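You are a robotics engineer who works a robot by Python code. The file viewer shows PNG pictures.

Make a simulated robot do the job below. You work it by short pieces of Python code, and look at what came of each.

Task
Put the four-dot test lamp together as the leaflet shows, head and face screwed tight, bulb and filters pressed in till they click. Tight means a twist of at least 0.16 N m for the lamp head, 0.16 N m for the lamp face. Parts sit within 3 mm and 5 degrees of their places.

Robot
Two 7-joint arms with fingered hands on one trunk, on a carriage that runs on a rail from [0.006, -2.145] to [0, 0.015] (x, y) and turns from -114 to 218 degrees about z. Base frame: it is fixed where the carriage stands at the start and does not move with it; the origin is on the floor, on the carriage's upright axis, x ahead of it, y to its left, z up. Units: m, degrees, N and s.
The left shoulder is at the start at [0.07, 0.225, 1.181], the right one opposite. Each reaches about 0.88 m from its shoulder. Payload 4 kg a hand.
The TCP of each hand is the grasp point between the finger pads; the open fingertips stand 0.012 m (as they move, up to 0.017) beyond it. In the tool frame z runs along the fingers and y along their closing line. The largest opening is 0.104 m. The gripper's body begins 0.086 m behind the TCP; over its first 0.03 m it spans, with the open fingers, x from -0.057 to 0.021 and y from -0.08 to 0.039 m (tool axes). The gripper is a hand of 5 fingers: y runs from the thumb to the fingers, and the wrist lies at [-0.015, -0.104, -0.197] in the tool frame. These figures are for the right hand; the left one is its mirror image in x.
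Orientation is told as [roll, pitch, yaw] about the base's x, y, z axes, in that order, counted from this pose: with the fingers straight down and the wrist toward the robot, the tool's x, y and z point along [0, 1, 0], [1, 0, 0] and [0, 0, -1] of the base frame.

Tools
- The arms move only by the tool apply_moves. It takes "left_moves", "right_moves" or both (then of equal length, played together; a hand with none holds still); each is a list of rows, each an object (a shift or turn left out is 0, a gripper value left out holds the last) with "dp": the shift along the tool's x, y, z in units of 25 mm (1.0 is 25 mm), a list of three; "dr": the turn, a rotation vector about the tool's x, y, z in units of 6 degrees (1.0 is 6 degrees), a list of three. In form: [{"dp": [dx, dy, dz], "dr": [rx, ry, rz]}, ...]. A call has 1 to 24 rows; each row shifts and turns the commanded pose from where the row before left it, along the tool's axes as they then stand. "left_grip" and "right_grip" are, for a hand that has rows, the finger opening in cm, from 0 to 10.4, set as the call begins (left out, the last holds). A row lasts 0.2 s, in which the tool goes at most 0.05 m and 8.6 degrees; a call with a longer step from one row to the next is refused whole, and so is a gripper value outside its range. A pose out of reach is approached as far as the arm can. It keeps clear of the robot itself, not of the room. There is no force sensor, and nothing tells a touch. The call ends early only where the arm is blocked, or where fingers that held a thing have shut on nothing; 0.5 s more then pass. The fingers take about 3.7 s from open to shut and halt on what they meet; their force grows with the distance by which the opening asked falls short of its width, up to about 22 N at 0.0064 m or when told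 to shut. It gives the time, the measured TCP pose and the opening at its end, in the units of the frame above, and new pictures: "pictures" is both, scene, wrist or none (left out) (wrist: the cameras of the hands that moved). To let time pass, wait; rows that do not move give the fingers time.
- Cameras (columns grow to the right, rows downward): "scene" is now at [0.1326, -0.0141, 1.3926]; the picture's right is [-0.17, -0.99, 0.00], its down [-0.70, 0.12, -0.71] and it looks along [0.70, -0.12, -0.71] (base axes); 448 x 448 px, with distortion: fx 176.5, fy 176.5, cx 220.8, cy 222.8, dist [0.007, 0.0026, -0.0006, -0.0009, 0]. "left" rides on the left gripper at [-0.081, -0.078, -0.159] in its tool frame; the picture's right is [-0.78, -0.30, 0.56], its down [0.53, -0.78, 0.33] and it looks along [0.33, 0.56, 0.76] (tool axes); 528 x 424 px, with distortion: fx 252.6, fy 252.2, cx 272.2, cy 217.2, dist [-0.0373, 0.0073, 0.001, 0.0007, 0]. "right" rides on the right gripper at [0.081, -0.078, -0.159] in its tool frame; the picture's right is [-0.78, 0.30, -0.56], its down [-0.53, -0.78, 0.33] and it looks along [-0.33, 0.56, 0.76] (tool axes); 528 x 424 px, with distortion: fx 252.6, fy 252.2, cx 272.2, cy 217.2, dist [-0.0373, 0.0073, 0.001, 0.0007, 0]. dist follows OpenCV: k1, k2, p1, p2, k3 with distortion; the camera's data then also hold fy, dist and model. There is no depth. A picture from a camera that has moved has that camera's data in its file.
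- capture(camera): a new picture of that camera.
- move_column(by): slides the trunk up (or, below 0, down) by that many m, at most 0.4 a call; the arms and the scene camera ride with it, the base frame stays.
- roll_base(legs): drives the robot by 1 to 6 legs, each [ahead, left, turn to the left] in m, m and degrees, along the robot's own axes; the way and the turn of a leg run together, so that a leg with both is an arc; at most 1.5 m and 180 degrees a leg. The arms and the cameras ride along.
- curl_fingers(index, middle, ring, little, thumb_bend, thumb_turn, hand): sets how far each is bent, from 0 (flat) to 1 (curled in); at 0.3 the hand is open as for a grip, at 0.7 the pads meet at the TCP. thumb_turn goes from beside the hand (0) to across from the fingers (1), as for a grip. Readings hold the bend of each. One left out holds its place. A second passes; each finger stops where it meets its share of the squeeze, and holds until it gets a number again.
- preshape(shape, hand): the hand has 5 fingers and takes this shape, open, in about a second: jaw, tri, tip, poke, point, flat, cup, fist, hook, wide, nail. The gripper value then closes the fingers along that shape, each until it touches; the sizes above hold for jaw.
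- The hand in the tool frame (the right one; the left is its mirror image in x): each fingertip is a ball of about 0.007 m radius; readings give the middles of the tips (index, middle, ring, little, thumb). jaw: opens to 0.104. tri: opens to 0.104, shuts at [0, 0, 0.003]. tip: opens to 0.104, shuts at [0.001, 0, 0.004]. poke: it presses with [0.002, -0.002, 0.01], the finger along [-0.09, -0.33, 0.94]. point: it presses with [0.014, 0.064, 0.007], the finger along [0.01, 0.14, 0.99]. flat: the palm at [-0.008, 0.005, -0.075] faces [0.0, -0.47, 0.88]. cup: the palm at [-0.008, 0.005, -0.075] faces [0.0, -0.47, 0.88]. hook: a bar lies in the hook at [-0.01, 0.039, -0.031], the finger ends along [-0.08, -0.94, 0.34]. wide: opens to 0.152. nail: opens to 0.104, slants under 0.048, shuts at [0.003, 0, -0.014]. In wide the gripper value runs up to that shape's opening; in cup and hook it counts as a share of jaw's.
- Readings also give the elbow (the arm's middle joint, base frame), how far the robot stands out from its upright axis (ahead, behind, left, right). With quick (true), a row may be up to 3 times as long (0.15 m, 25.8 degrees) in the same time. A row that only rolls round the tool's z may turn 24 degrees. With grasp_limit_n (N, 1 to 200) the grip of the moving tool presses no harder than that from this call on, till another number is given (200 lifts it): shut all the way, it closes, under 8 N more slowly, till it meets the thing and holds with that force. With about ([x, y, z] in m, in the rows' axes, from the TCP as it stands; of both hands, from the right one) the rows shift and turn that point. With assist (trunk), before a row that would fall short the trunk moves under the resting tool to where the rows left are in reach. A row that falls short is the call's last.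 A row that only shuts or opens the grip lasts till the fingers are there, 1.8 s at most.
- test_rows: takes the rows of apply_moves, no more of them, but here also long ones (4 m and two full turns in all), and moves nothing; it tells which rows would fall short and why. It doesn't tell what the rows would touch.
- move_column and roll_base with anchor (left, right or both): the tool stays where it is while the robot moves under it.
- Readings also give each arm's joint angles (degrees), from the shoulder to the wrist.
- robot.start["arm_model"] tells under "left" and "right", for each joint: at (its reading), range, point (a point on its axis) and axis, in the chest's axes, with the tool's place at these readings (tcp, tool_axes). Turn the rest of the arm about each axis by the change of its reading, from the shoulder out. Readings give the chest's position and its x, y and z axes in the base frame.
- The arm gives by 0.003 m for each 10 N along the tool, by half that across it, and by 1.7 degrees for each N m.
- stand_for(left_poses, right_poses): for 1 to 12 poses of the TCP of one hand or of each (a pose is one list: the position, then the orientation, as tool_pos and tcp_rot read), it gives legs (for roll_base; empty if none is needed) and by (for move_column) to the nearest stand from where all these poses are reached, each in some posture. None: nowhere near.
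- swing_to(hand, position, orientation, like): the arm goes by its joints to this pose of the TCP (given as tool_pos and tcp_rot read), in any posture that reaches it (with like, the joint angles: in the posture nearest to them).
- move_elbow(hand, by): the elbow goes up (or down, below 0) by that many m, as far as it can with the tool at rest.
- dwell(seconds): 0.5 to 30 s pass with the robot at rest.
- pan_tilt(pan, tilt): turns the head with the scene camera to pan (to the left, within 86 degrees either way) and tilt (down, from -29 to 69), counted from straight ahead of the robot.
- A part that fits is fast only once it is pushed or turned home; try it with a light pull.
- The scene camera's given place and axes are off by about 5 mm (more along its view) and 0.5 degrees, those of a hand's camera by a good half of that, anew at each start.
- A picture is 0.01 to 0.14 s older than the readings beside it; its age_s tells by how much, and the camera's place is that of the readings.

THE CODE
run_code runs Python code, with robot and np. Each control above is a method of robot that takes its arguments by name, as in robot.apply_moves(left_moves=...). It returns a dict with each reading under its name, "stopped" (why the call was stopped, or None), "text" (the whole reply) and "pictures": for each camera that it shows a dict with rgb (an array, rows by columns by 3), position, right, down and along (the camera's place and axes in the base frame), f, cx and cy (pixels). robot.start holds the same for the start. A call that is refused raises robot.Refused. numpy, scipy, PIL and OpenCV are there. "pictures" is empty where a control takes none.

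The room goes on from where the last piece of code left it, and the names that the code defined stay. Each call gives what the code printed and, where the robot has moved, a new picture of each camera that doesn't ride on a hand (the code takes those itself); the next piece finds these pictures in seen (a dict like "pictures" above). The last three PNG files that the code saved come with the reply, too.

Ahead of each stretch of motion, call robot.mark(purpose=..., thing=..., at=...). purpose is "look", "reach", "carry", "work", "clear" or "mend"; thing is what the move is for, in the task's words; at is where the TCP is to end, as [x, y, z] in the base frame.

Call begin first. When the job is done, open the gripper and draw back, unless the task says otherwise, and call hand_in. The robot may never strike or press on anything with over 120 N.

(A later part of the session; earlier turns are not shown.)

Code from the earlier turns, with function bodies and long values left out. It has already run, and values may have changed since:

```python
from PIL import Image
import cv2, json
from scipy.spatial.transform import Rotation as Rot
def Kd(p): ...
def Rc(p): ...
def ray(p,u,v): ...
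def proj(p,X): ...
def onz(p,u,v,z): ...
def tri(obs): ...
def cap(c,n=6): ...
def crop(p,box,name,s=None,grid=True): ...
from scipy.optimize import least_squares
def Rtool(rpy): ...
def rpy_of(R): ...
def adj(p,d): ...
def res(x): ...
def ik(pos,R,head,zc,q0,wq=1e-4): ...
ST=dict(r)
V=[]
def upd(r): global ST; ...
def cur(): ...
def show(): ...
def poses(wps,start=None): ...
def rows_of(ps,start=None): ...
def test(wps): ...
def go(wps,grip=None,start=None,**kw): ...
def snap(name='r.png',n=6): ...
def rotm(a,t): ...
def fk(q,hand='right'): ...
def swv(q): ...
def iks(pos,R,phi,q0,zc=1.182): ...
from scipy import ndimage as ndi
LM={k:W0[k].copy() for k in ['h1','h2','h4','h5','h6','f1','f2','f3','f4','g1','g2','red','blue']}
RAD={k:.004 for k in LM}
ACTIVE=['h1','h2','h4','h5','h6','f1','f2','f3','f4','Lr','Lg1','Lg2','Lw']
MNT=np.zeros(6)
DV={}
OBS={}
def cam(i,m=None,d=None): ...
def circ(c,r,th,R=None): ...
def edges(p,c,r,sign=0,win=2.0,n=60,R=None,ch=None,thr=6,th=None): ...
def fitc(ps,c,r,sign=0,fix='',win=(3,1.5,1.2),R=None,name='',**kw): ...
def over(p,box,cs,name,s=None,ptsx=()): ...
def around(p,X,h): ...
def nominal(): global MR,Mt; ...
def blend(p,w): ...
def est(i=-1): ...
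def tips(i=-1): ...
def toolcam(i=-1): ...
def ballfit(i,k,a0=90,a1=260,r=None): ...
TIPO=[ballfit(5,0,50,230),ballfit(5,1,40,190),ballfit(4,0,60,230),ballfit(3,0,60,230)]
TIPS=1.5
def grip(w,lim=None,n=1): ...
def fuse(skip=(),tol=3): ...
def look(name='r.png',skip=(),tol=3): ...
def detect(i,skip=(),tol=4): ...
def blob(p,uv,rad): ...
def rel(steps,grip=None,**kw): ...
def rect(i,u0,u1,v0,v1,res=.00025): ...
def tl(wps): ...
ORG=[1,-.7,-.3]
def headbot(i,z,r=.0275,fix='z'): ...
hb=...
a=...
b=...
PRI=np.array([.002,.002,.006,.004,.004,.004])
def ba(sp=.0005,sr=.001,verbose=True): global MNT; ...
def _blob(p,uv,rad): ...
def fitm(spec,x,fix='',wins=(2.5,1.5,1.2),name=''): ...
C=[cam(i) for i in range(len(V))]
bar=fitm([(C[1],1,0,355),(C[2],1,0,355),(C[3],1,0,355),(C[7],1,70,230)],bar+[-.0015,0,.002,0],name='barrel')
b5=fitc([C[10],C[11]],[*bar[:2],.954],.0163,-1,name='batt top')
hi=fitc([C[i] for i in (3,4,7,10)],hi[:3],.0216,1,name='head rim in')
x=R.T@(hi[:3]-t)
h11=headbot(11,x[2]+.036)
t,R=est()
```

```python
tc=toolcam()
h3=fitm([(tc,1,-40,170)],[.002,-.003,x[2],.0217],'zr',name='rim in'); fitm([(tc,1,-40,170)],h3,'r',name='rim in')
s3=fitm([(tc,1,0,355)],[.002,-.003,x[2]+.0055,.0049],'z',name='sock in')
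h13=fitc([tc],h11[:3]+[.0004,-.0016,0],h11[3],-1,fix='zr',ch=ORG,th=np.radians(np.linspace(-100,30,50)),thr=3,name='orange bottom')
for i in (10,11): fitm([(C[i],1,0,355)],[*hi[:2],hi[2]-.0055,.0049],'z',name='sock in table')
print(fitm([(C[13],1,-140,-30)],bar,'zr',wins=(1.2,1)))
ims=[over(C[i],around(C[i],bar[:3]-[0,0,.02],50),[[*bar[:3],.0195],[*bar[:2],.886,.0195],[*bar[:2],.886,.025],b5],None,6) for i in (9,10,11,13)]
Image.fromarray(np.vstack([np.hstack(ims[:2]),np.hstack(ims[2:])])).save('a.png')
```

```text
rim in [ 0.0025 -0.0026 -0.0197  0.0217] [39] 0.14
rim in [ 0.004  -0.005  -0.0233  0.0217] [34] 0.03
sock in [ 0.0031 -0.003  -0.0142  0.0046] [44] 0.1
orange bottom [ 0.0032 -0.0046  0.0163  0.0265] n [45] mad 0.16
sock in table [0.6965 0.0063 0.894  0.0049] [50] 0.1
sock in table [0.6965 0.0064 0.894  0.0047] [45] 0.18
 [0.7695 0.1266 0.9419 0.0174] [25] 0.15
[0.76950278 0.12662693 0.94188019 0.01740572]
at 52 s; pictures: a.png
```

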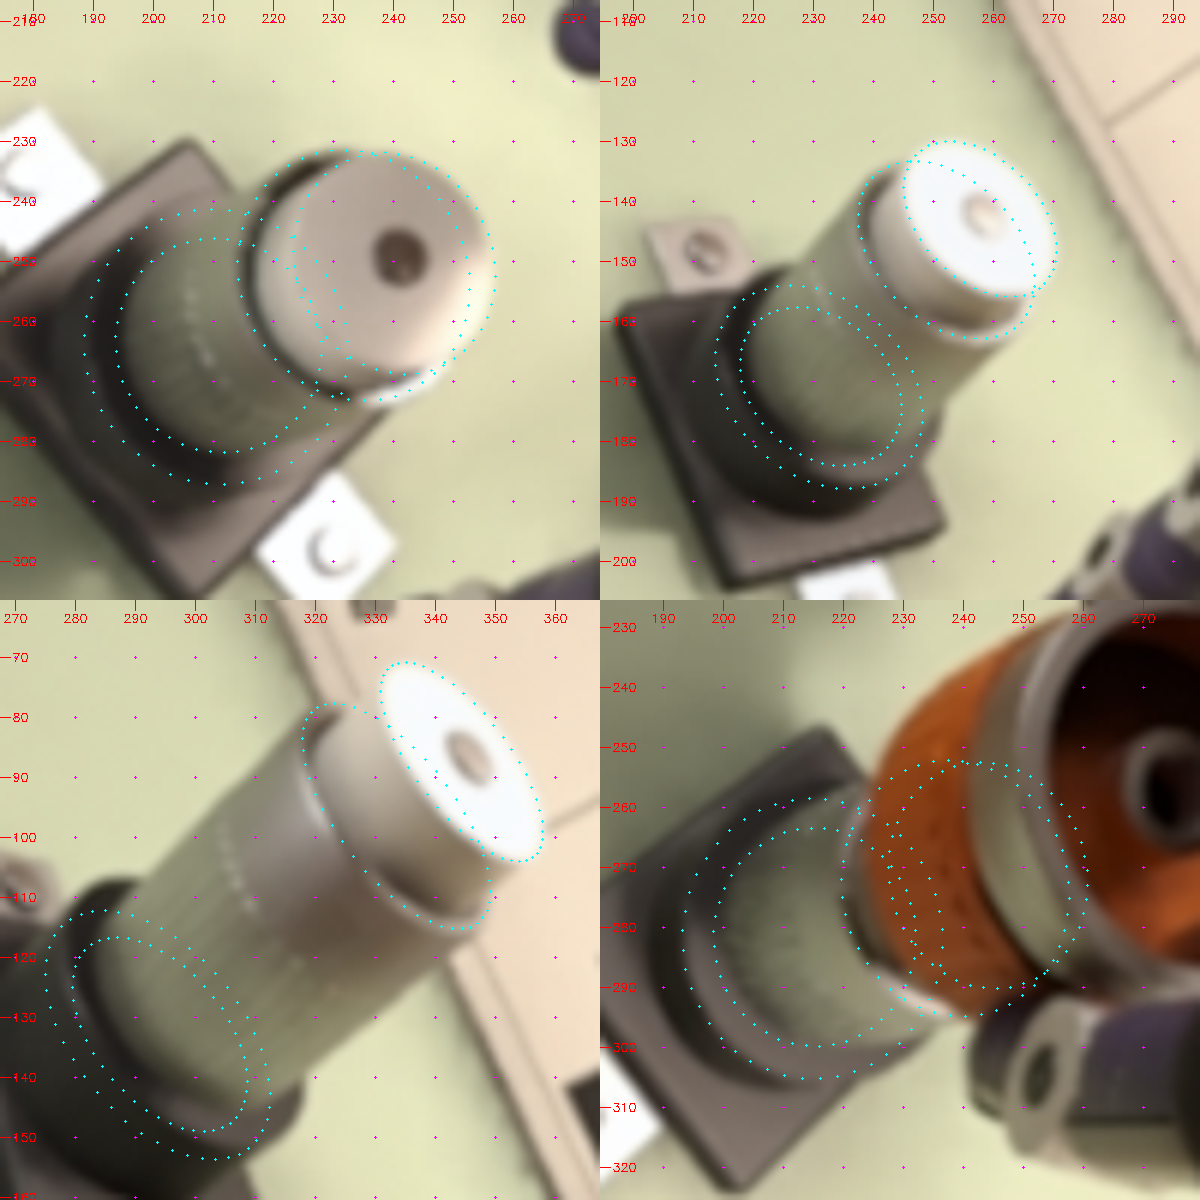

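```python
AXIS=np.array([.7699,.1267])
def headstat(z0=-.0197):
    tc=toolcam(); t,R=est()
    a=fitm([(tc,1,-40,170)],[*h3[:2],z0,.0217],'zr',name='rim in (tool)')
    b=fitc([tc],[*h13[:2],z0+.036],h11[3],-1,fix='zr',ch=ORG,th=np.radians(np.linspace(-100,30,50)),thr=3,name='orange bottom')
    print('axis in tool',(R.T@(np.r_[AXIS,t[2]]-t)).round(4),'tips',ST['right_fingertips'][:2],ST['right_fingertips'][4])
    return a,b
robot.mark(purpose='carry',thing='lamp head',at=[.7705,.1305,.957])
rel([([-.0012,-.0012,.010],2),([0,0,.012],3),([0,0,.009],4)])
c=look(None); a,b=headstat()
over(toolcam(),(150,200,330,340),[a,b],'a.png',7);
```

```text
t 54.2 pos [0.77, 0.1305, 0.9582] rot [-0.1, -0.2, 115.3] w 0.0441 stop None q [62.0, 68.6, -48.0, 51.3, 109.0, -88.7, -78.8] chest 1.1821
view 14
14 {'Lg1': [-0.2, -0.1]}
cost 21.6 226 mnt [ 0.1  2.  -8.3  0.2  1.6 -2.5] sd [0.6 0.6 0.9 1.4 1.3 1.1]
est [0.7713 0.1309 0.9587] [ -0.2   -0.16 115.28] dv [ 0.1  0.   0.1  0.1 -0.2 -0. ]
rim in (tool) [ 0.0021 -0.0021 -0.0197  0.0217] [36] 0.11
orange bottom [ 0.0039 -0.0039  0.0163  0.0265] n [47] mad 0.1
axis in tool [ 0.0031 -0.0032 -0.    ] tips [[0.0089, 0.0281, 0.003], [-0.008, 0.0271, 0.0031]] [0.0009, -0.0343, 0.0031]
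at 54 s; pictures: scene, a.png
```

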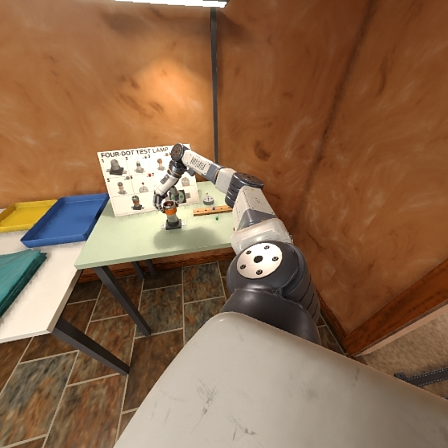

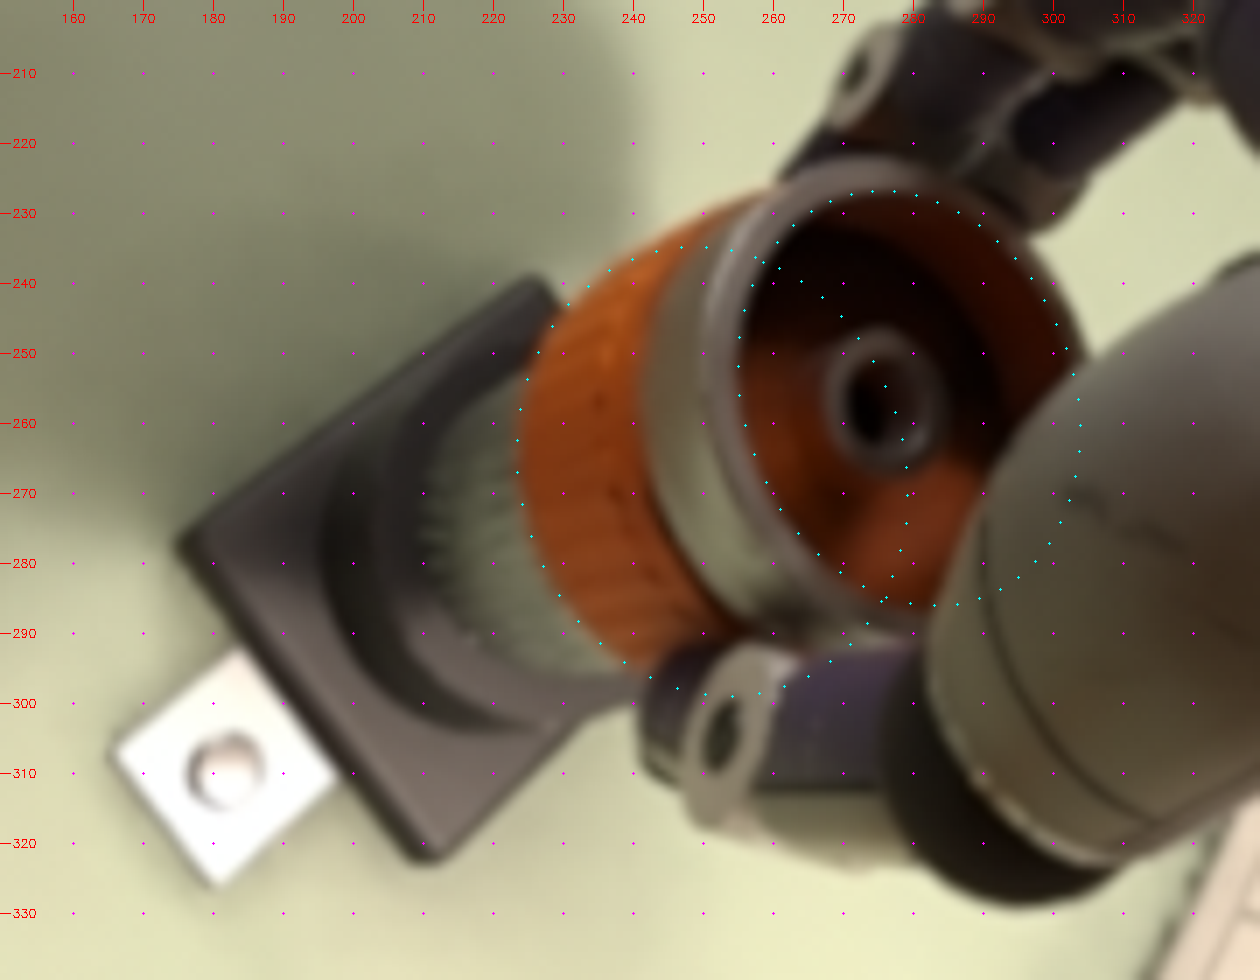

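```python
robot.mark(purpose='work',thing='lamp head',at=[.773,.124,.957])
rows=[{'dp':[0,0,.001/14/.025],'dr':[0,0,8/6]}]*14
print(robot.test_rows(right_moves=rows+[{'dr':[0,0,20/6]}]*5,about=[.003,-.0032,0])['text'])
rel([([0,0,.001],14,[0,0,112])],about=[.003,-.0032,0])
c=look(); a,b=headstat()
over(toolcam(),(150,200,330,340),[a,b],'a.png',7);
```

```text
every row is in reach
right fingertips at the last pose, as now bent (base frame): [[0.772, 0.094, 0.951], [0.755, 0.097, 0.951], [0.742, 0.13, 1.02], [0.73, 0.133, 1.025], [0.772, 0.156, 0.952]]
t 57.4 pos [0.7731, 0.1242, 0.9582] rot [0.5, -0.2, 3.1] w 0.0439 stop None q [52.0, 80.6, -51.4, 95.7, 49.6, -77.2, 70.6] chest 1.1808
view 15
15 {'Lr': [-0.5, -0.2], 'Lg1': [-0.4, -0.2], 'Ig': [-0.5, 0.1], 'Iy': [-1.0, 0.3], 'Pg1': [-0.4, 0.1], 'Ir': [-0.3, 0.2], 'Pr': [-0.1, 0.1]}
cost 23.6 240 mnt [ 0.1  2.2 -8.5  0.5  2.2 -2.3] sd [0.6 0.6 0.9 1.3 1.2 1.1]
est [0.7729 0.1244 0.9582] [ 0.45 -0.29  3.1 ] dv [-0.4 -0.   0.4 -1.  -0.5 -0. ]
rim in (tool) [ 0.0024 -0.002  -0.0197  0.0217] [29] 0.21
orange bottom [ 0.0036 -0.0043  0.0163  0.0265] n [47] mad 0.08
axis in tool [ 0.0024 -0.0029  0.    ] tips [[0.0089, 0.0272, 0.003], [-0.008, 0.0271, 0.0031]] [0.0001, -0.0344, 0.0025]
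at 57 s; pictures: scene, r.png, a.png
```

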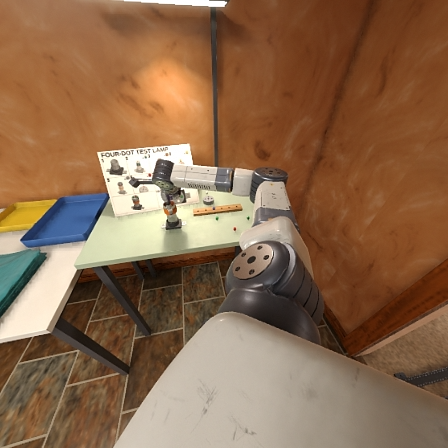

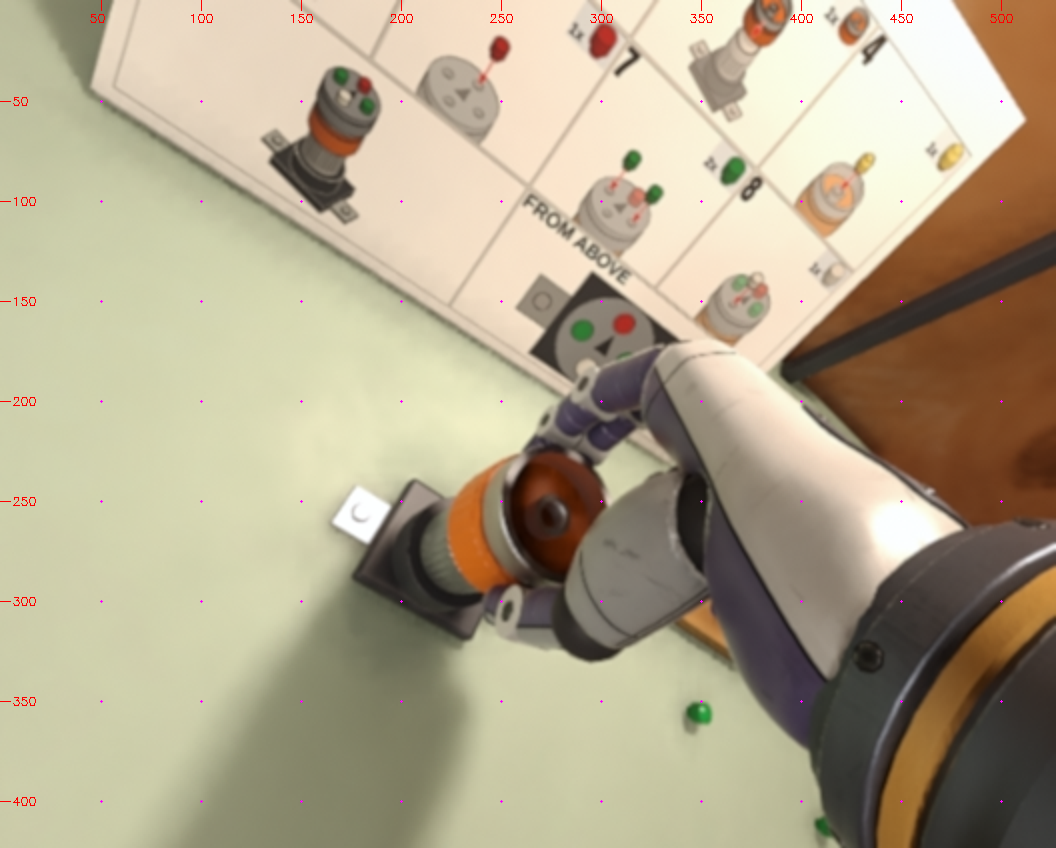

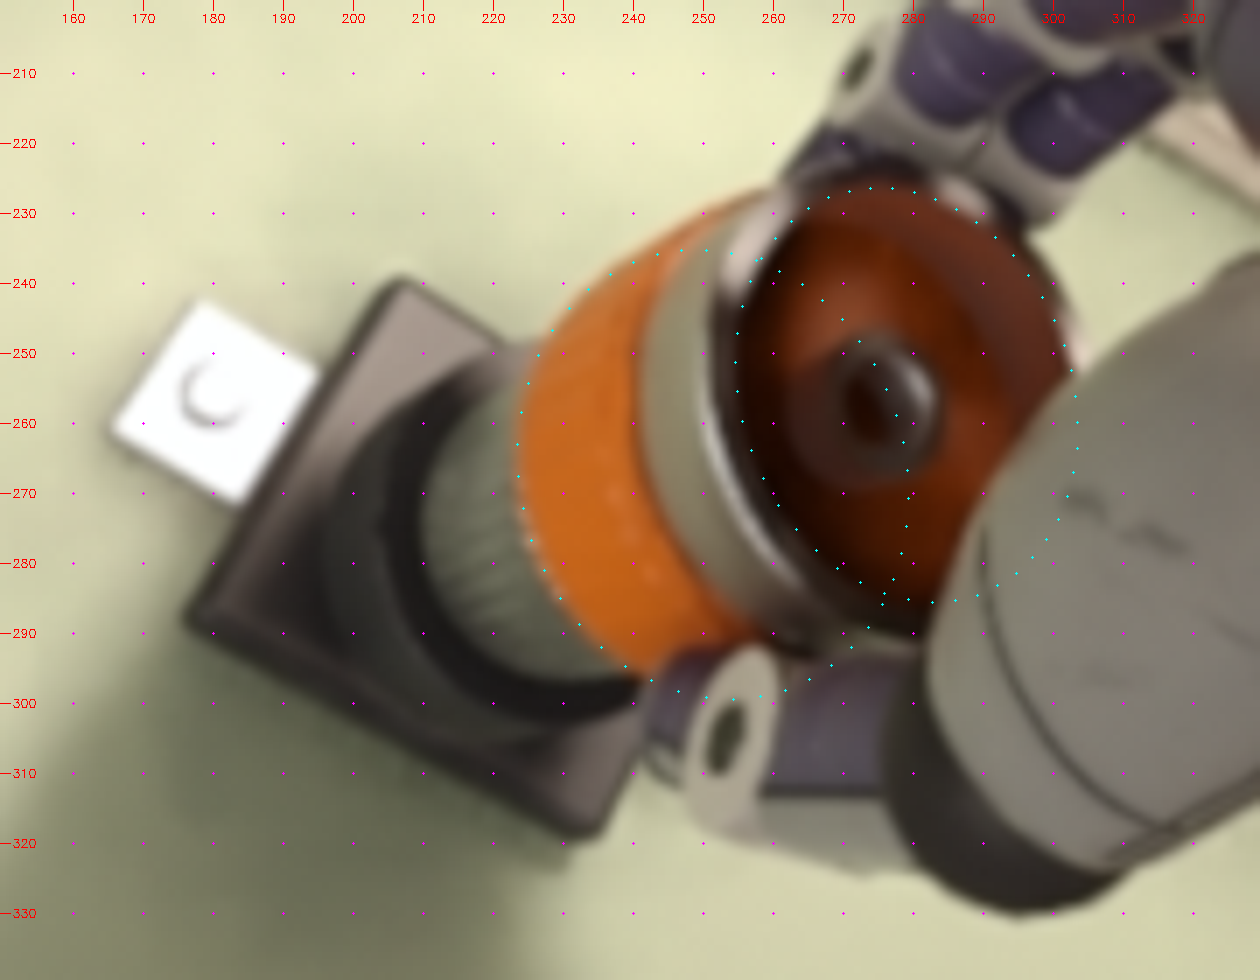

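```python
rel([([0,0,.0015],3,[0,0,24]),([0,0,.0005],9,[0,0,72])],about=[.0027,-.003,0])
c=look(); a,b=headstat()
over(toolcam(),(150,200,330,340),[a,b],'a.png',7);
def fkz(st): 
    x,R,_=fk(st['right_joint angles']); return (np.array(st['chest axes']).T@x+st['chest position']).round(4)
for i in range(10,len(V)): print(i,fkz(V[i]['st']),est(i)[0].round(4),V[i]['st']['chest position'],V[i]['st']['trunk travel left (down, up)'])
```

```text
t 60.3 pos [0.7671, 0.122, 0.9576] rot [0.3, 0.1, -92.9] w 0.0441 stop None q [91.8, 54.1, -99.3, 54.0, 75.6, -115.6, 145.9] chest 1.1813
view 16
16 {'h1': [0.6, -0.4], 'h2': [0.8, -0.4], 'h4': [0.3, -0.4], 'h5': [0.3, -0.3], 'h6': [0.3, -0.4], 'f1': [0.5, -0.2], 'f2': [0.6, -0.2], 'f3': [0.6, -0.2], 'f4': [0.3, -0.3], 'Lr': [0.5, -0.0], 'Lg1': [0.4, -0.0], 'Lg2': [0.8, -0.2], 'Lw': [0.6, 0.0]}
cost 25.9 266 mnt [ 0.2  1.9 -8.5 -0.3  1.8 -2.2] sd [0.6 0.4 0.8 1.  1.  1. ]
est [0.7674 0.1237 0.9574] [  0.29   0.2  -92.92] dv [ 0.1  0.2 -0.2  0.6 -0.2 -0.5]
rim in (tool) [ 0.0021 -0.0029 -0.0197  0.0217] [38] 0.1
orange bottom [ 0.0036 -0.0047  0.0163  0.0265] n [47] mad 0.09
axis in tool [ 0.0024 -0.0032  0.    ] tips [[0.0079, 0.0265, 0.0041], [-0.008, 0.0264, 0.0039]] [0.0, -0.0345, 0.0029]
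10 [0.6971 0.0071 0.9838] [0.6982 0.0063 0.9846] [-0.0004, 0.0012, 1.1812] [-0.676, 0.264]
11 [0.6978 0.0073 0.8791] [0.699  0.006  0.8797] [-0.0005, 0.0012, 1.1812] [-0.676, 0.264]
12 [0.6978 0.0073 0.879 ] [0.6991 0.0061 0.88  ] [-0.0005, 0.0012, 1.1812] [-0.676, 0.264]
13 [0.7683 0.1311 0.987 ] [0.7691 0.131  0.988 ] [-0.0004, 0.0013, 1.1812] [-0.676, 0.264]
14 [0.7708 0.129  0.9591] [0.7713 0.131  0.9586] [-0.0005, -0.0009, 1.1821] [-0.676, 0.264]
15 [0.7732 0.1236 0.9574] [0.773  0.1244 0.9582] [-0.0005, 0.0005, 1.1808] [-0.676, 0.264]
16 [0.7666 0.1242 0.9579] [0.7674 0.1237 0.9574] [-0.0018, 0.0015, 1.1813] [-0.676, 0.264]
at 60 s; pictures: scene, r.png, a.png
```

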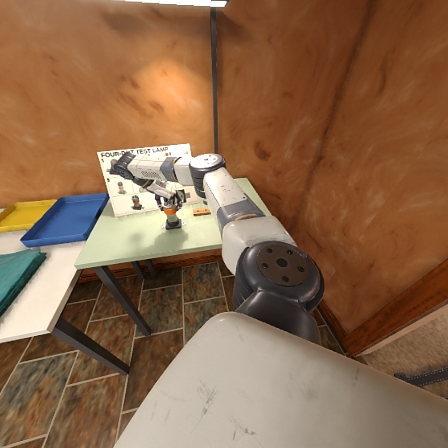

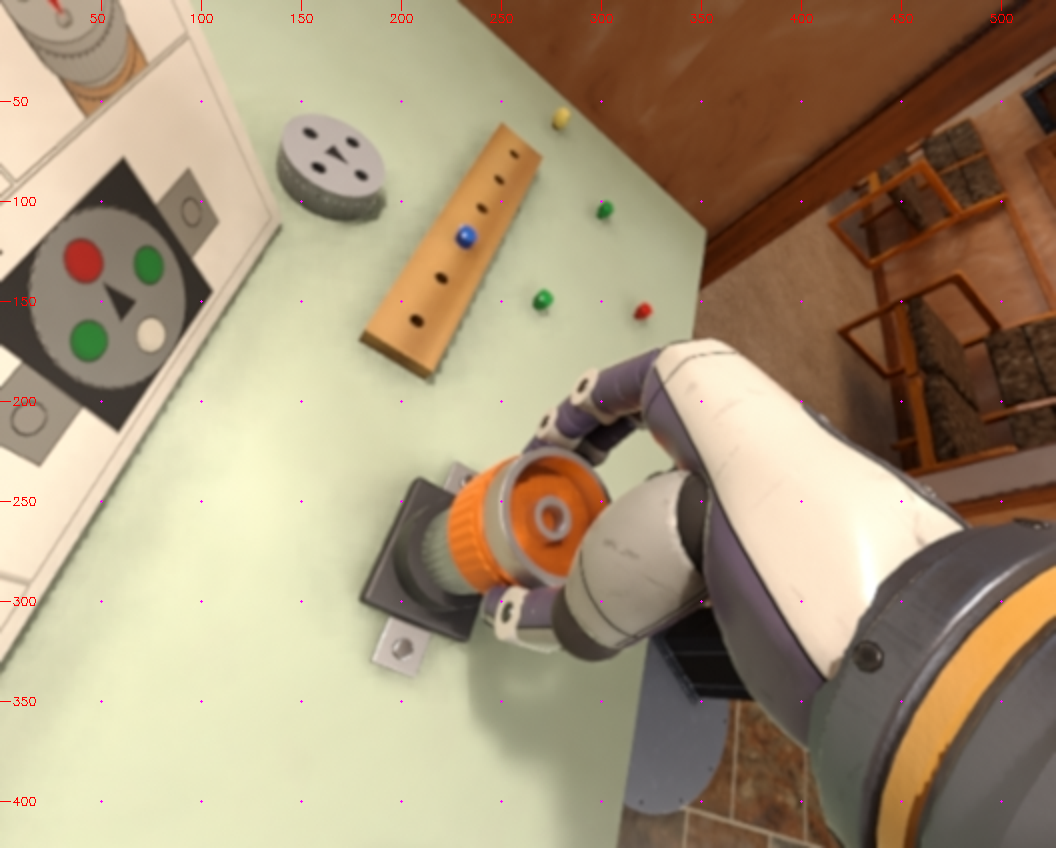

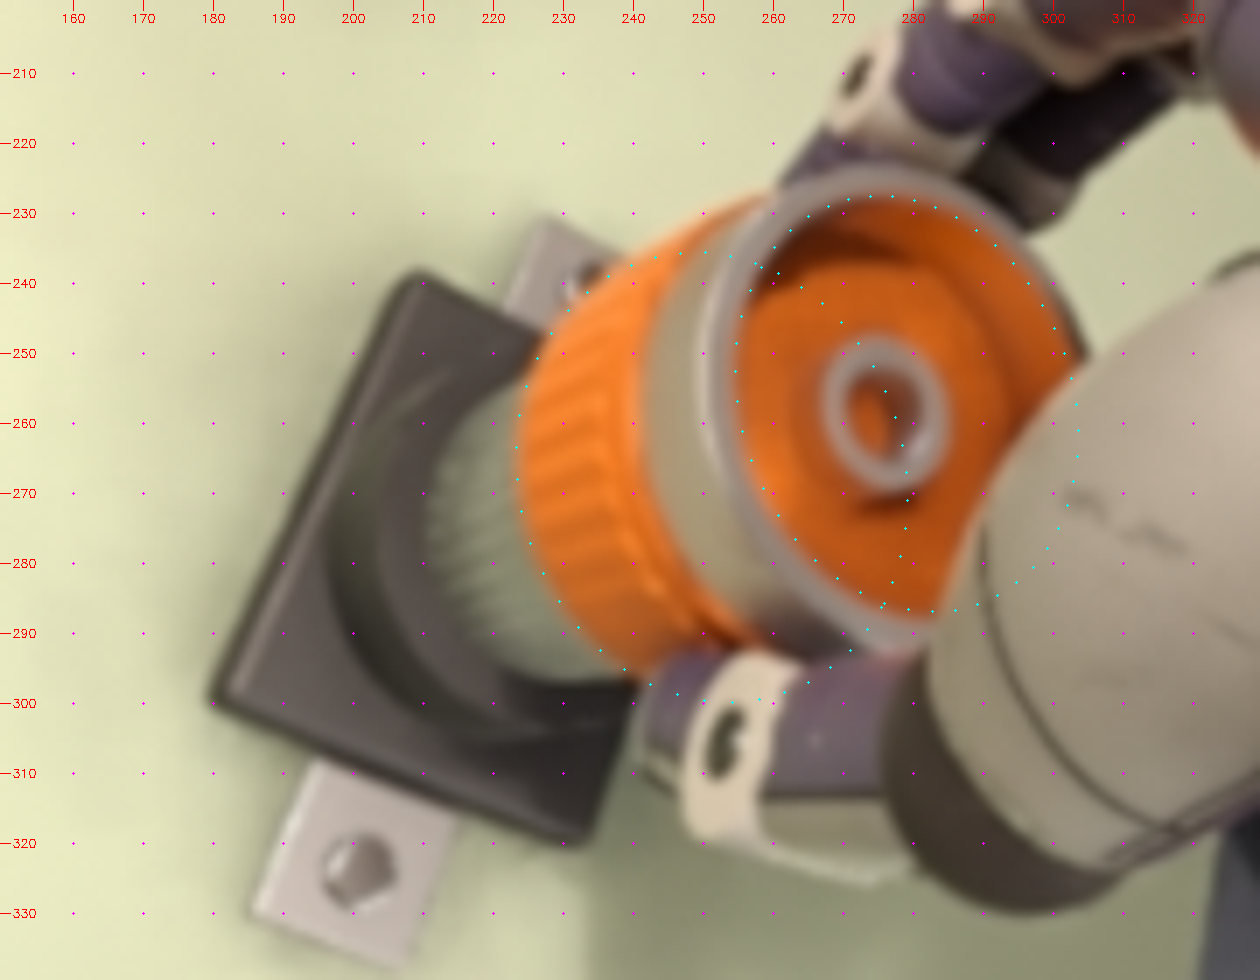

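```python
def rollrows(a,step=24):
    n=int(np.ceil(abs(a)/step)); return [{'dr':[0,0,a/n/6]}]*n
def recentre(z,yaw_step=0,off=(0,0)):
    t,R=est(); y=rpy_of(R)[2]+yaw_step; R1=Rtool([0,0,y]); return rows_of([(np.r_[AXIS,z]-R1@np.r_[off,0],R1)],(t,R)),y
rw,y=recentre(.9575,8)
rows=[{'dp':[0,0,0]}]+rw+rollrows(-(118-y))
print(robot.test_rows(right_moves=rows+rollrows(210))['text'])
robot.mark(purpose='work',thing='lamp head',at=[*AXIS,.9575])
upd(robot.apply_moves(right_moves=rows,right_grip=6.6)); show()
c=look(None); a,b=headstat(-.020)
hw=fitm([(c,1,-40-118,170-118)],[*AXIS,.977,.0217],'r',name='head world')
over(c,(150,200,330,340),[[*AXIS,.977,.0217]],'a.png',7);
```

```text
every row is in reach
right fingertips at the last pose, as now bent (base frame): [[0.777, 0.098, 0.949], [0.761, 0.1, 0.95], [0.745, 0.13, 1.018], [0.733, 0.133, 1.023], [0.771, 0.16, 0.949]]
t 64.5 pos [0.7686, 0.1266, 0.9525] rot [0.4, 0.0, 118.1] w 0.0665 stop None q [89.8, 70.7, -97.8, 49.3, 132.4, -81.2, -87.6] chest 1.1843
view 17
17 {}
cost 26.0 266 mnt [ 0.2  1.9 -8.5 -0.3  1.8 -2.3] sd [0.6 0.4 0.8 1.  1.  1. ]
est [0.7688 0.1269 0.9519] [ 4.5000e-01 -6.0000e-02  1.1803e+02] dv [0. 0. 0. 0. 0. 0.]
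rim in (tool) [ 0.0033 -0.0039 -0.02    0.0217] [11] 0.15
orange bottom [-0.0007  0.0011  0.016   0.0265] n [46] mad 0.16
axis in tool [-0.0009 -0.0007 -0.    ] tips [[0.009, 0.0401, 0.0041], [-0.0087, 0.0403, 0.0037]] [-0.0003, -0.0408, 0.0032]
head world [0.7693 0.1277 0.9772 0.0217] [25] 0.1
at 64 s; pictures: scene, a.png
```

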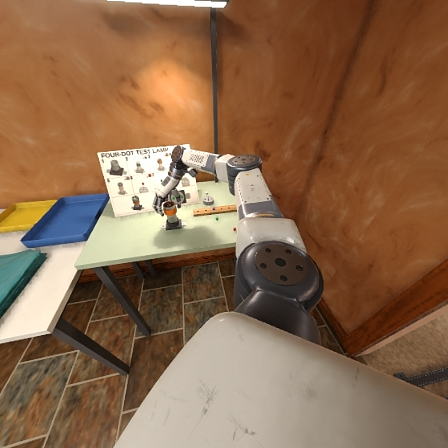

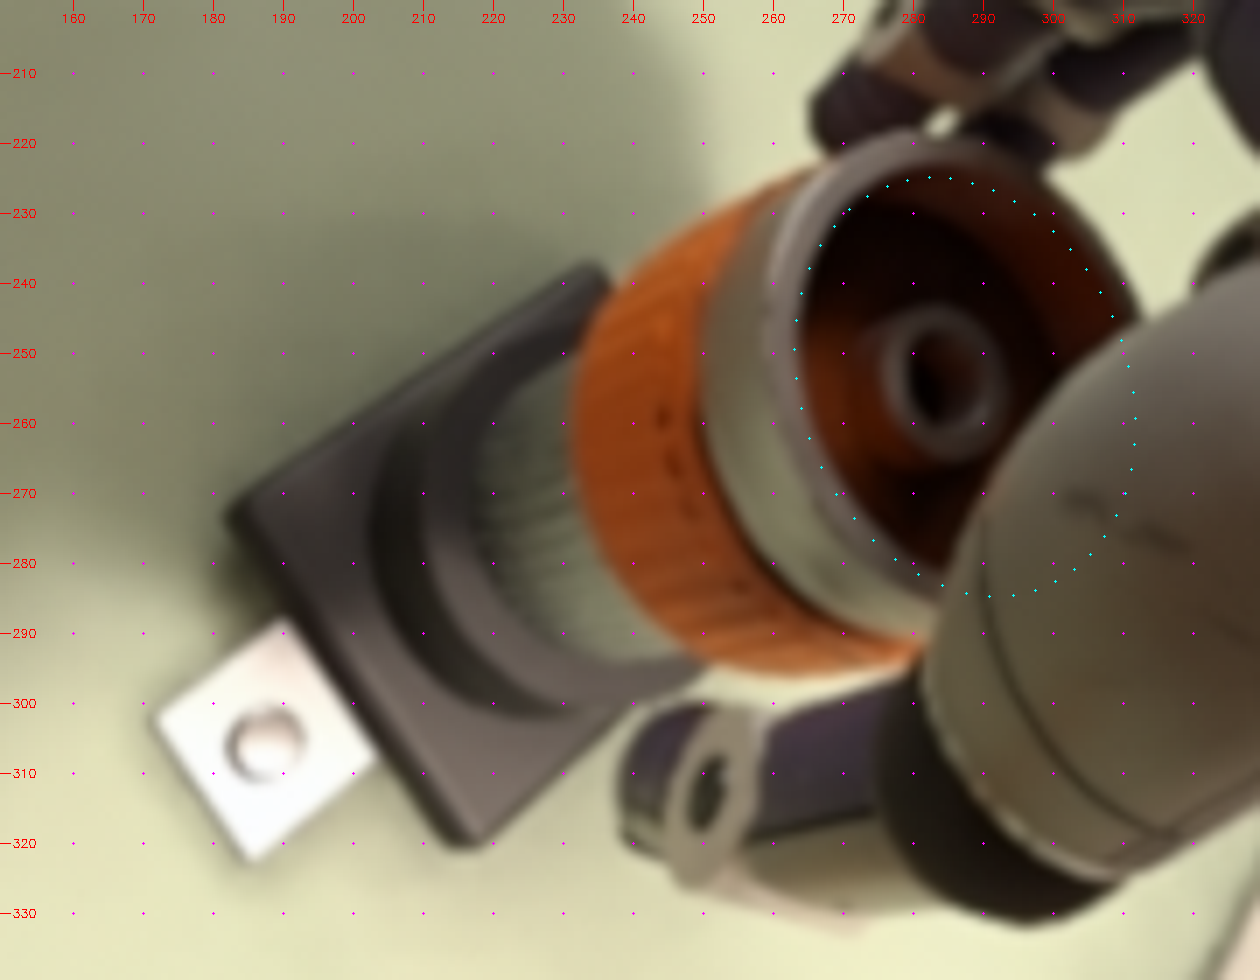

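```python
grip(0,13)
rows=[{'dp':[0,0,.0012/.025],'dr':[0,0,8/6]}]+rollrows(200,17)
upd(robot.apply_moves(right_moves=rows)); show(); print(ST['right_fingertips'])
c=look(None)
def headw(z=.976):
    c=cam(-1); hw=fitm([(c,1,0,355)],[*AXIS,z,.0217],'r',name='head world'); hw=fitm([(c,1,0,355)],[*AXIS,z,.0217],'xyr',name='head world'); return hw
hw=headw()
fitm([(cam(16),1,0,355)],[*AXIS,.977,.0217],'xyr',name='head world before')
over(c,(150,200,330,340),[hw],'a.png',7);
```

```text
t 66.7 pos [0.7685, 0.1269, 0.9525] rot [0.5, 0.0, 118.0] w 0.0458 stop None q [89.9, 70.9, -97.7, 49.6, 132.3, -81.1, -87.4] chest 1.184
[[0.0088, 0.03, 0.0036], [-0.0087, 0.03, 0.0033]] [-0.0001, -0.0315, 0.0027] [0.53, 0.52, 1.0, 1.0, 0.53, 1.0]
t 69.8 pos [0.7697, 0.1259, 0.9516] rot [-0.4, -0.3, -89.9] w 0.0451 stop None q [91.6, 53.7, -100.3, 54.0, 75.1, -114.2, 143.3] chest 1.1815
[[0.0081, 0.0291, 0.0039], [-0.0096, 0.0286, 0.004], [-0.0251, -0.0044, -0.066], [-0.0372, -0.0049, -0.0708], [0.0012, -0.0323, 0.0026]]
view 18
18 {'h1': [0.6, -0.4], 'h2': [0.6, -0.3], 'h4': [0.6, -0.3], 'h5': [0.4, -0.5], 'h6': [0.5, -0.4], 'f1': [0.5, -0.4], 'f2': [0.6, -0.3], 'f3': [0.6, -0.3], 'f4': [0.5, -0.4], 'Lr': [1.1, -0.2], 'Lg1': [1.1, -0.2], 'Lg2': [1.0, -0.3], 'Lw': [1.0, -0.0]}
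cost 28.9 292 mnt [ 0.2  1.8 -8.6 -0.8  1.8 -2.3] sd [0.6 0.4 0.8 0.9 0.9 0.9]
est [0.7698 0.126  0.9513] [ -0.34  -0.17 -89.93] dv [ 0.3  0.2 -0.2  0.9 -0.4 -0.6]
head world [0.7699 0.1271 0.9777 0.0217] [28] 0.11
head world [0.7699 0.1267 0.9773 0.0217] [28] 0.25
head world before [0.7699 0.1267 0.9781 0.0217] [32] 0.29
at 70 s; pictures: scene, a.png
```

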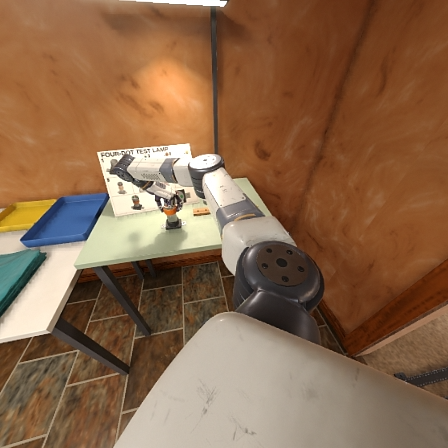

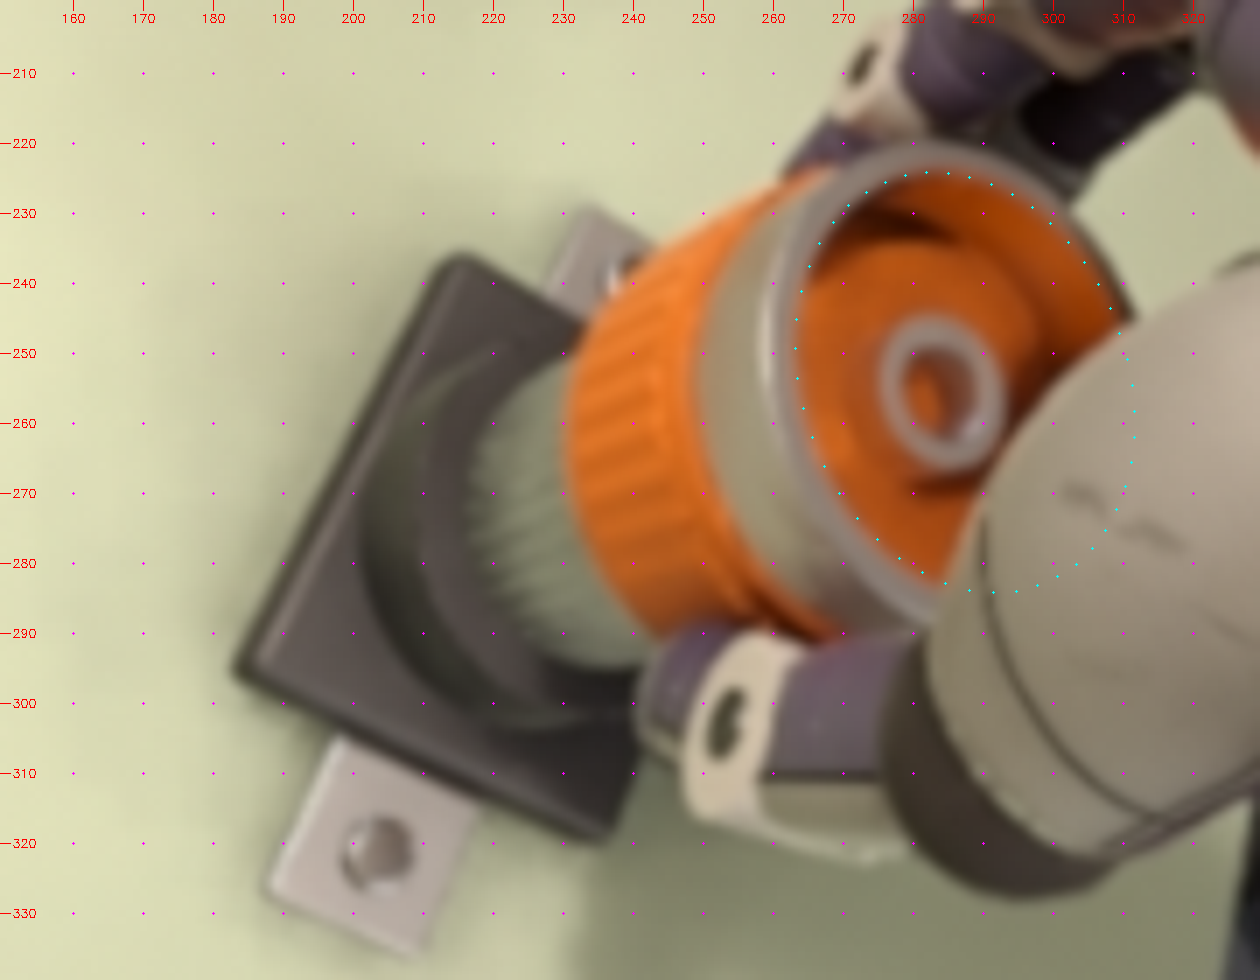

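```python
def unwrap(i,r,z0,z1,a0,a1,da=.25):
    c=cam(i); th=np.radians(np.arange(a0,a1,da)); zs=np.arange(z0,z1,-.00025)
    X=np.array([circ([*AXIS,z],r,th) for z in zs]); m=proj(c,X.reshape(-1,3)).reshape(len(zs),len(th),2).astype(np.float32)
    return cv2.remap(c['avg'].astype(np.float32),m[...,0],m[...,1],cv2.INTER_CUBIC)
def sockz(i,z=.972):
    c=cam(i); a=fitc([c],[*AXIS,z],.008,1,fix='xy',ch=ORG,name='sock z'); b=fitc([c],[*AXIS,z+.0055],.0217,-1,fix='xy',ch=ORG,name='rim z'); return a[2],b[2]
rel([([0,0,0],1,[0,0,5])]); print(ST['right_fingertips'])
c=look(None)
for i in (16,18,19): sockz(i)
def ribs(ii,zt=.977,r=.0265,a0=-10,a1=100):
    ims=[]
    for i in ii:
        w=unwrap(i,r,zt-.016,zt-.033,a0,a1); g=w[...,0]; g=g-ndi.gaussian_filter1d(g,30,axis=1); ims.append(np.clip(128+g*8,0,255))
        pr=ndi.gaussian_filter1d(g.mean(0),4); print(i,[a0+.25*j for j in range(1,len(pr)-1) if pr[j]>pr[j-1] and pr[j]>pr[j+1] and pr[j]>.5])
    Image.fromarray(np.vstack(ims).astype(np.uint8)).resize((1100,170*len(ii))).save('a.png')
ribs((16,18,19))
```

```text
t 70.5 pos [0.7696, 0.1258, 0.9516] rot [-0.3, 0.0, -94.8] w 0.0452 stop None q [90.9, 52.5, -99.3, 50.6, 76.4, -115.4, 146.0] chest 1.1815
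[[0.0081, 0.0291, 0.0039], [-0.0096, 0.0286, 0.004], [-0.0251, -0.0044, -0.066], [-0.0372, -0.0049, -0.0708], [0.0012, -0.0323, 0.0026]]
view 19
19 {'h1': [0.2, 0.4], 'h2': [0.1, 0.4], 'h4': [0.2, 0.3], 'h5': [0.1, 0.4], 'h6': [0.0, 0.3], 'f1': [0.2, 0.4], 'f2': [0.1, 0.5], 'f3': [0.1, 0.4], 'f4': [0.0, 0.4], 'Lr': [0.3, 0.6], 'Lg1': [0.3, 0.6], 'Lg2': [0.3, 0.5], 'Lw': [0.2, 0.6]}
cost 29.8 318 mnt [ 0.2  1.7 -8.7 -0.6  1.7 -2.3] sd [0.6 0.4 0.8 0.8 0.9 0.9]
est [0.7696 0.126  0.9512] [-2.90e-01  2.00e-02 -9.48e+01] dv [ 0.2 -0.1  0.  -0.3 -0.2 -0. ]
sock z [0.7699 0.1267 0.9725 0.0081] n [58] mad 0.37
rim z [0.7699 0.1267 0.9783 0.0221] n [36] mad 0.33
sock z [0.7699 0.1267 0.9715 0.0081] n [60] mad 0.3
rim z [0.7699 0.1267 0.9775 0.0219] n [39] mad 0.38
sock z [0.7699 0.1267 0.9715 0.0082] n [60] mad 0.35
rim z [0.7699 0.1267 0.9774 0.022 ] n [34] mad 0.29
16 [-2.75, 7.25, 18.0, 28.5, 38.75, 49.5, 60.5, 71.25]
18 [-1.0, 9.0, 19.75, 30.0, 40.0, 50.75, 61.75, 70.0, 92.25]
19 [-5.5, 3.75, 14.25, 25.0, 35.25, 46.0, 56.75, 65.25, 87.75]
at 71 s; pictures: scene, a.png
```

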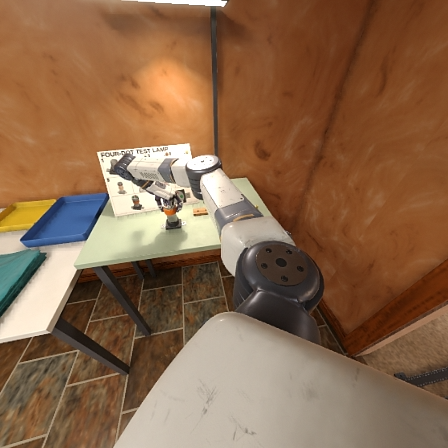

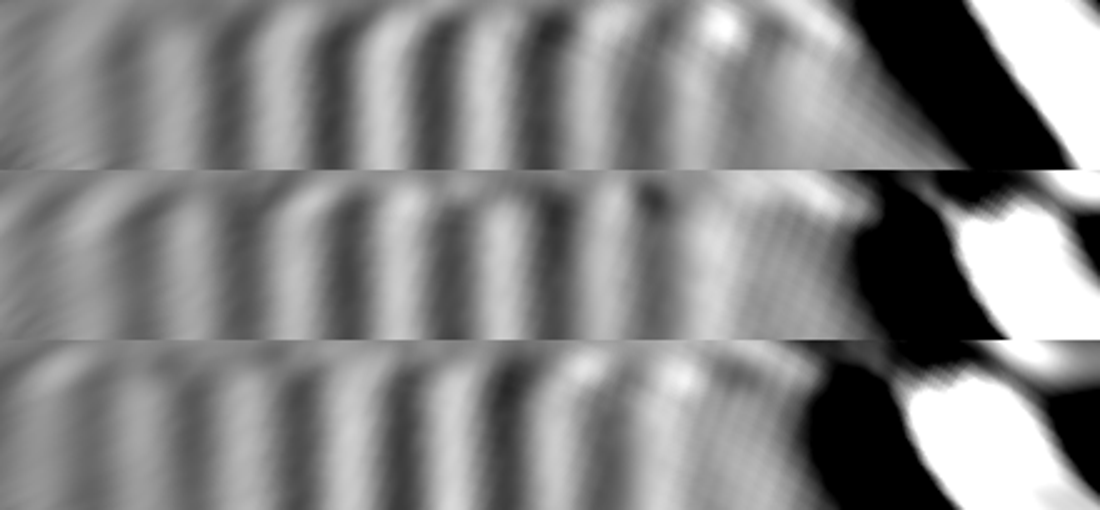

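```python
def stroke(open_w,force,dz_up,dz_dn,y_hi=117,y_lo=-90):
    t,R=est(); y=rpy_of(R)[2]
    rw,y=recentre(t[2]+dz_up,8)
    rows=[{'dp':[0,0,0]}]+rw+rollrows(-(y_hi-y))
    tx=robot.test_rows(right_moves=rows+rollrows(y_hi-y_lo+5))['text']; assert tx.startswith('every'),tx
    upd(robot.apply_moves(right_moves=rows,right_grip=open_w)); show(); assert not ST['stopped']
    assert np.linalg.norm(cur()[0][:2]-AXIS)<.004
    grip(0,force)
    rows=[{'dp':[0,0,dz_dn/.025],'dr':[0,0,8/6]}]+rollrows(y_hi-y_lo-8,17)
    upd(robot.apply_moves(right_moves=rows)); show(); print(ST['right_fingertips'])
stroke(6.6,13,.002,.001)
c=look(None); sockz(-1,.971); ribs((19,20),.976)
```

```text
t 74.1 pos [0.7696, 0.1264, 0.9533] rot [0.0, -0.3, 116.9] w 0.0674 stop None q [90.4, 71.7, -98.4, 50.9, 132.6, -79.6, -86.7] chest 1.1848
t 75.8 pos [0.7696, 0.1266, 0.9531] rot [0.0, -0.2, 116.7] w 0.0454 stop None q [90.4, 71.7, -98.4, 51.0, 132.5, -79.5, -86.4] chest 1.1848
[[0.0093, 0.0301, 0.0044], [-0.0089, 0.0288, 0.004]] [0.0011, -0.0326, 0.0034] [0.52, 0.53, 0.99, 1.0, 0.52, 1.0]
t 79.5 pos [0.7706, 0.1263, 0.9528] rot [-0.1, 0.1, -90.0] w 0.0455 stop None q [91.9, 53.8, -100.6, 54.3, 75.2, -114.1, 143.7] chest 1.1824
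[[0.009, 0.029, 0.0042], [-0.0089, 0.029, 0.0043], [-0.0248, -0.0049, -0.0657], [-0.0378, -0.0059, -0.071], [0.0002, -0.0332, 0.0038]]
view 20
20 {'h1': [0.1, -0.3], 'h2': [0.1, -0.2], 'h4': [0.1, -0.2], 'h5': [0.0, -0.2], 'h6': [0.0, -0.2], 'f1': [0.0, -0.2], 'f2': [0.0, -0.2], 'f3': [-0.0, -0.2], 'f4': [0.1, -0.2], 'Lr': [0.1, -0.3], 'Lg1': [0.1, -0.2], 'Lg2': [0.1, -0.3], 'Lw': [0.1, -0.1]}
cost 30.9 344 mnt [ 0.2  1.7 -8.6 -0.8  1.7 -2.3] sd [0.6 0.4 0.8 0.8 0.8 0.9]
est [0.77   0.1263 0.9528] [-6.000e-02  6.000e-02 -8.999e+01] dv [-0.   0.1 -0.1  0.1 -0.2 -0.3]
sock z [0.7699 0.1267 0.9707 0.0082] n [59] mad 0.34
rim z [0.7699 0.1267 0.9766 0.0219] n [41] mad 0.39
19 [-5.75, 3.75, 14.25, 25.0, 35.25, 46.0, 56.75, 65.5, 87.75]
20 [-1.75, 9.0, 18.75, 29.75, 40.0, 50.25, 61.5, 71.5, 94.5]
at 80 s; pictures: scene, a.png
```

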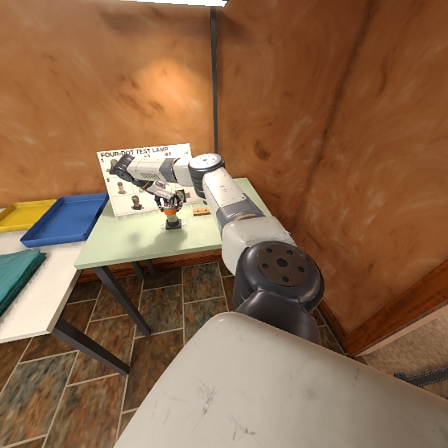

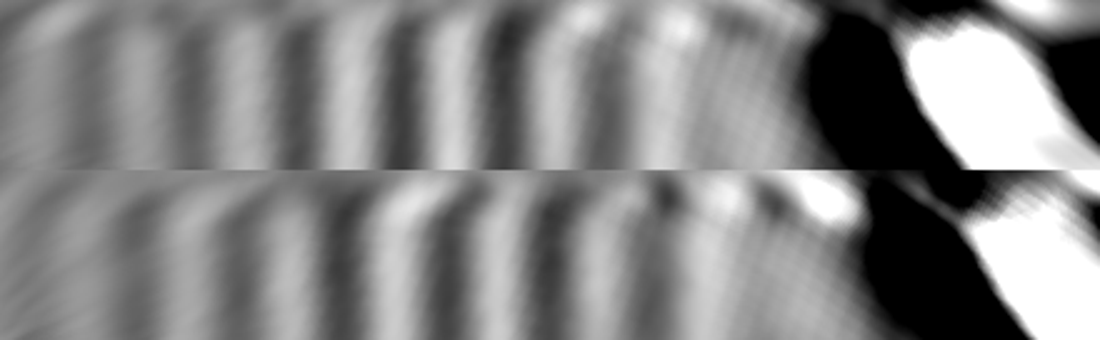

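```python
stroke(6.6,13,0,.001)
c=look(None); sockz(-1,.970); ribs((20,21),.976)
```

```text
t 83.9 pos [0.7707, 0.1278, 0.9505] rot [0.0, 0.1, 116.9] w 0.0665 stop None q [89.7, 71.2, -97.8, 50.2, 132.2, -79.7, -86.8] chest 1.1838
t 86.1 pos [0.7703, 0.1277, 0.9509] rot [-0.1, 0.1, 116.9] w 0.0449 stop None q [89.8, 71.4, -97.7, 50.5, 132.1, -79.7, -86.7] chest 1.1838
[[0.0092, 0.0299, 0.0044], [-0.01, 0.0293, 0.0039]] [0.0002, -0.0324, 0.0024] [0.52, 0.53, 1.0, 1.0, 0.54, 1.0]
t 89.5 pos [0.7686, 0.1252, 0.9516] rot [0.1, -0.4, -90.2] w 0.0446 stop None q [93.2, 53.6, -103.1, 54.4, 76.6, -113.7, 144.3] chest 1.1774
[[0.0094, 0.0293, 0.0047], [-0.01, 0.0293, 0.0039], [-0.0257, -0.0041, -0.0645], [-0.0374, -0.0062, -0.0713], [-0.001, -0.0319, 0.0029]]
view 21
21 {'h1': [0.6, -0.3], 'h2': [0.7, -0.2], 'h4': [0.6, -0.2], 'h5': [0.4, -0.3], 'h6': [0.4, -0.2], 'f1': [0.7, -0.1], 'f2': [0.6, -0.1], 'f3': [0.7, -0.1], 'f4': [0.7, -0.1], 'Lr': [1.4, -0.1], 'Lg1': [1.4, -0.2], 'Lg2': [1.2, -0.1], 'Lw': [1.2, -0.1]}
cost 33.5 370 mnt [ 0.3  1.7 -8.7 -0.9  1.7 -2.3] sd [0.6 0.4 0.8 0.8 0.8 0.9]
est [0.7692 0.1262 0.9508] [  0.21  -0.3  -90.27] dv [ 0.4  0.4 -0.1  0.8 -0.5 -0.3]
sock z [0.7699 0.1267 0.9692 0.0082] n [57] mad 0.3
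rim z [0.7699 0.1267 0.9752 0.022 ] n [40] mad 0.3
20 [-1.5, 9.0, 19.0, 29.75, 40.0, 50.25, 61.5, 71.5, 94.75]
21 [1.5, 12.0, 22.25, 32.75, 43.0, 53.5, 65.25, 74.75, 97.0]
at 90 s; pictures: scene, a.png
```

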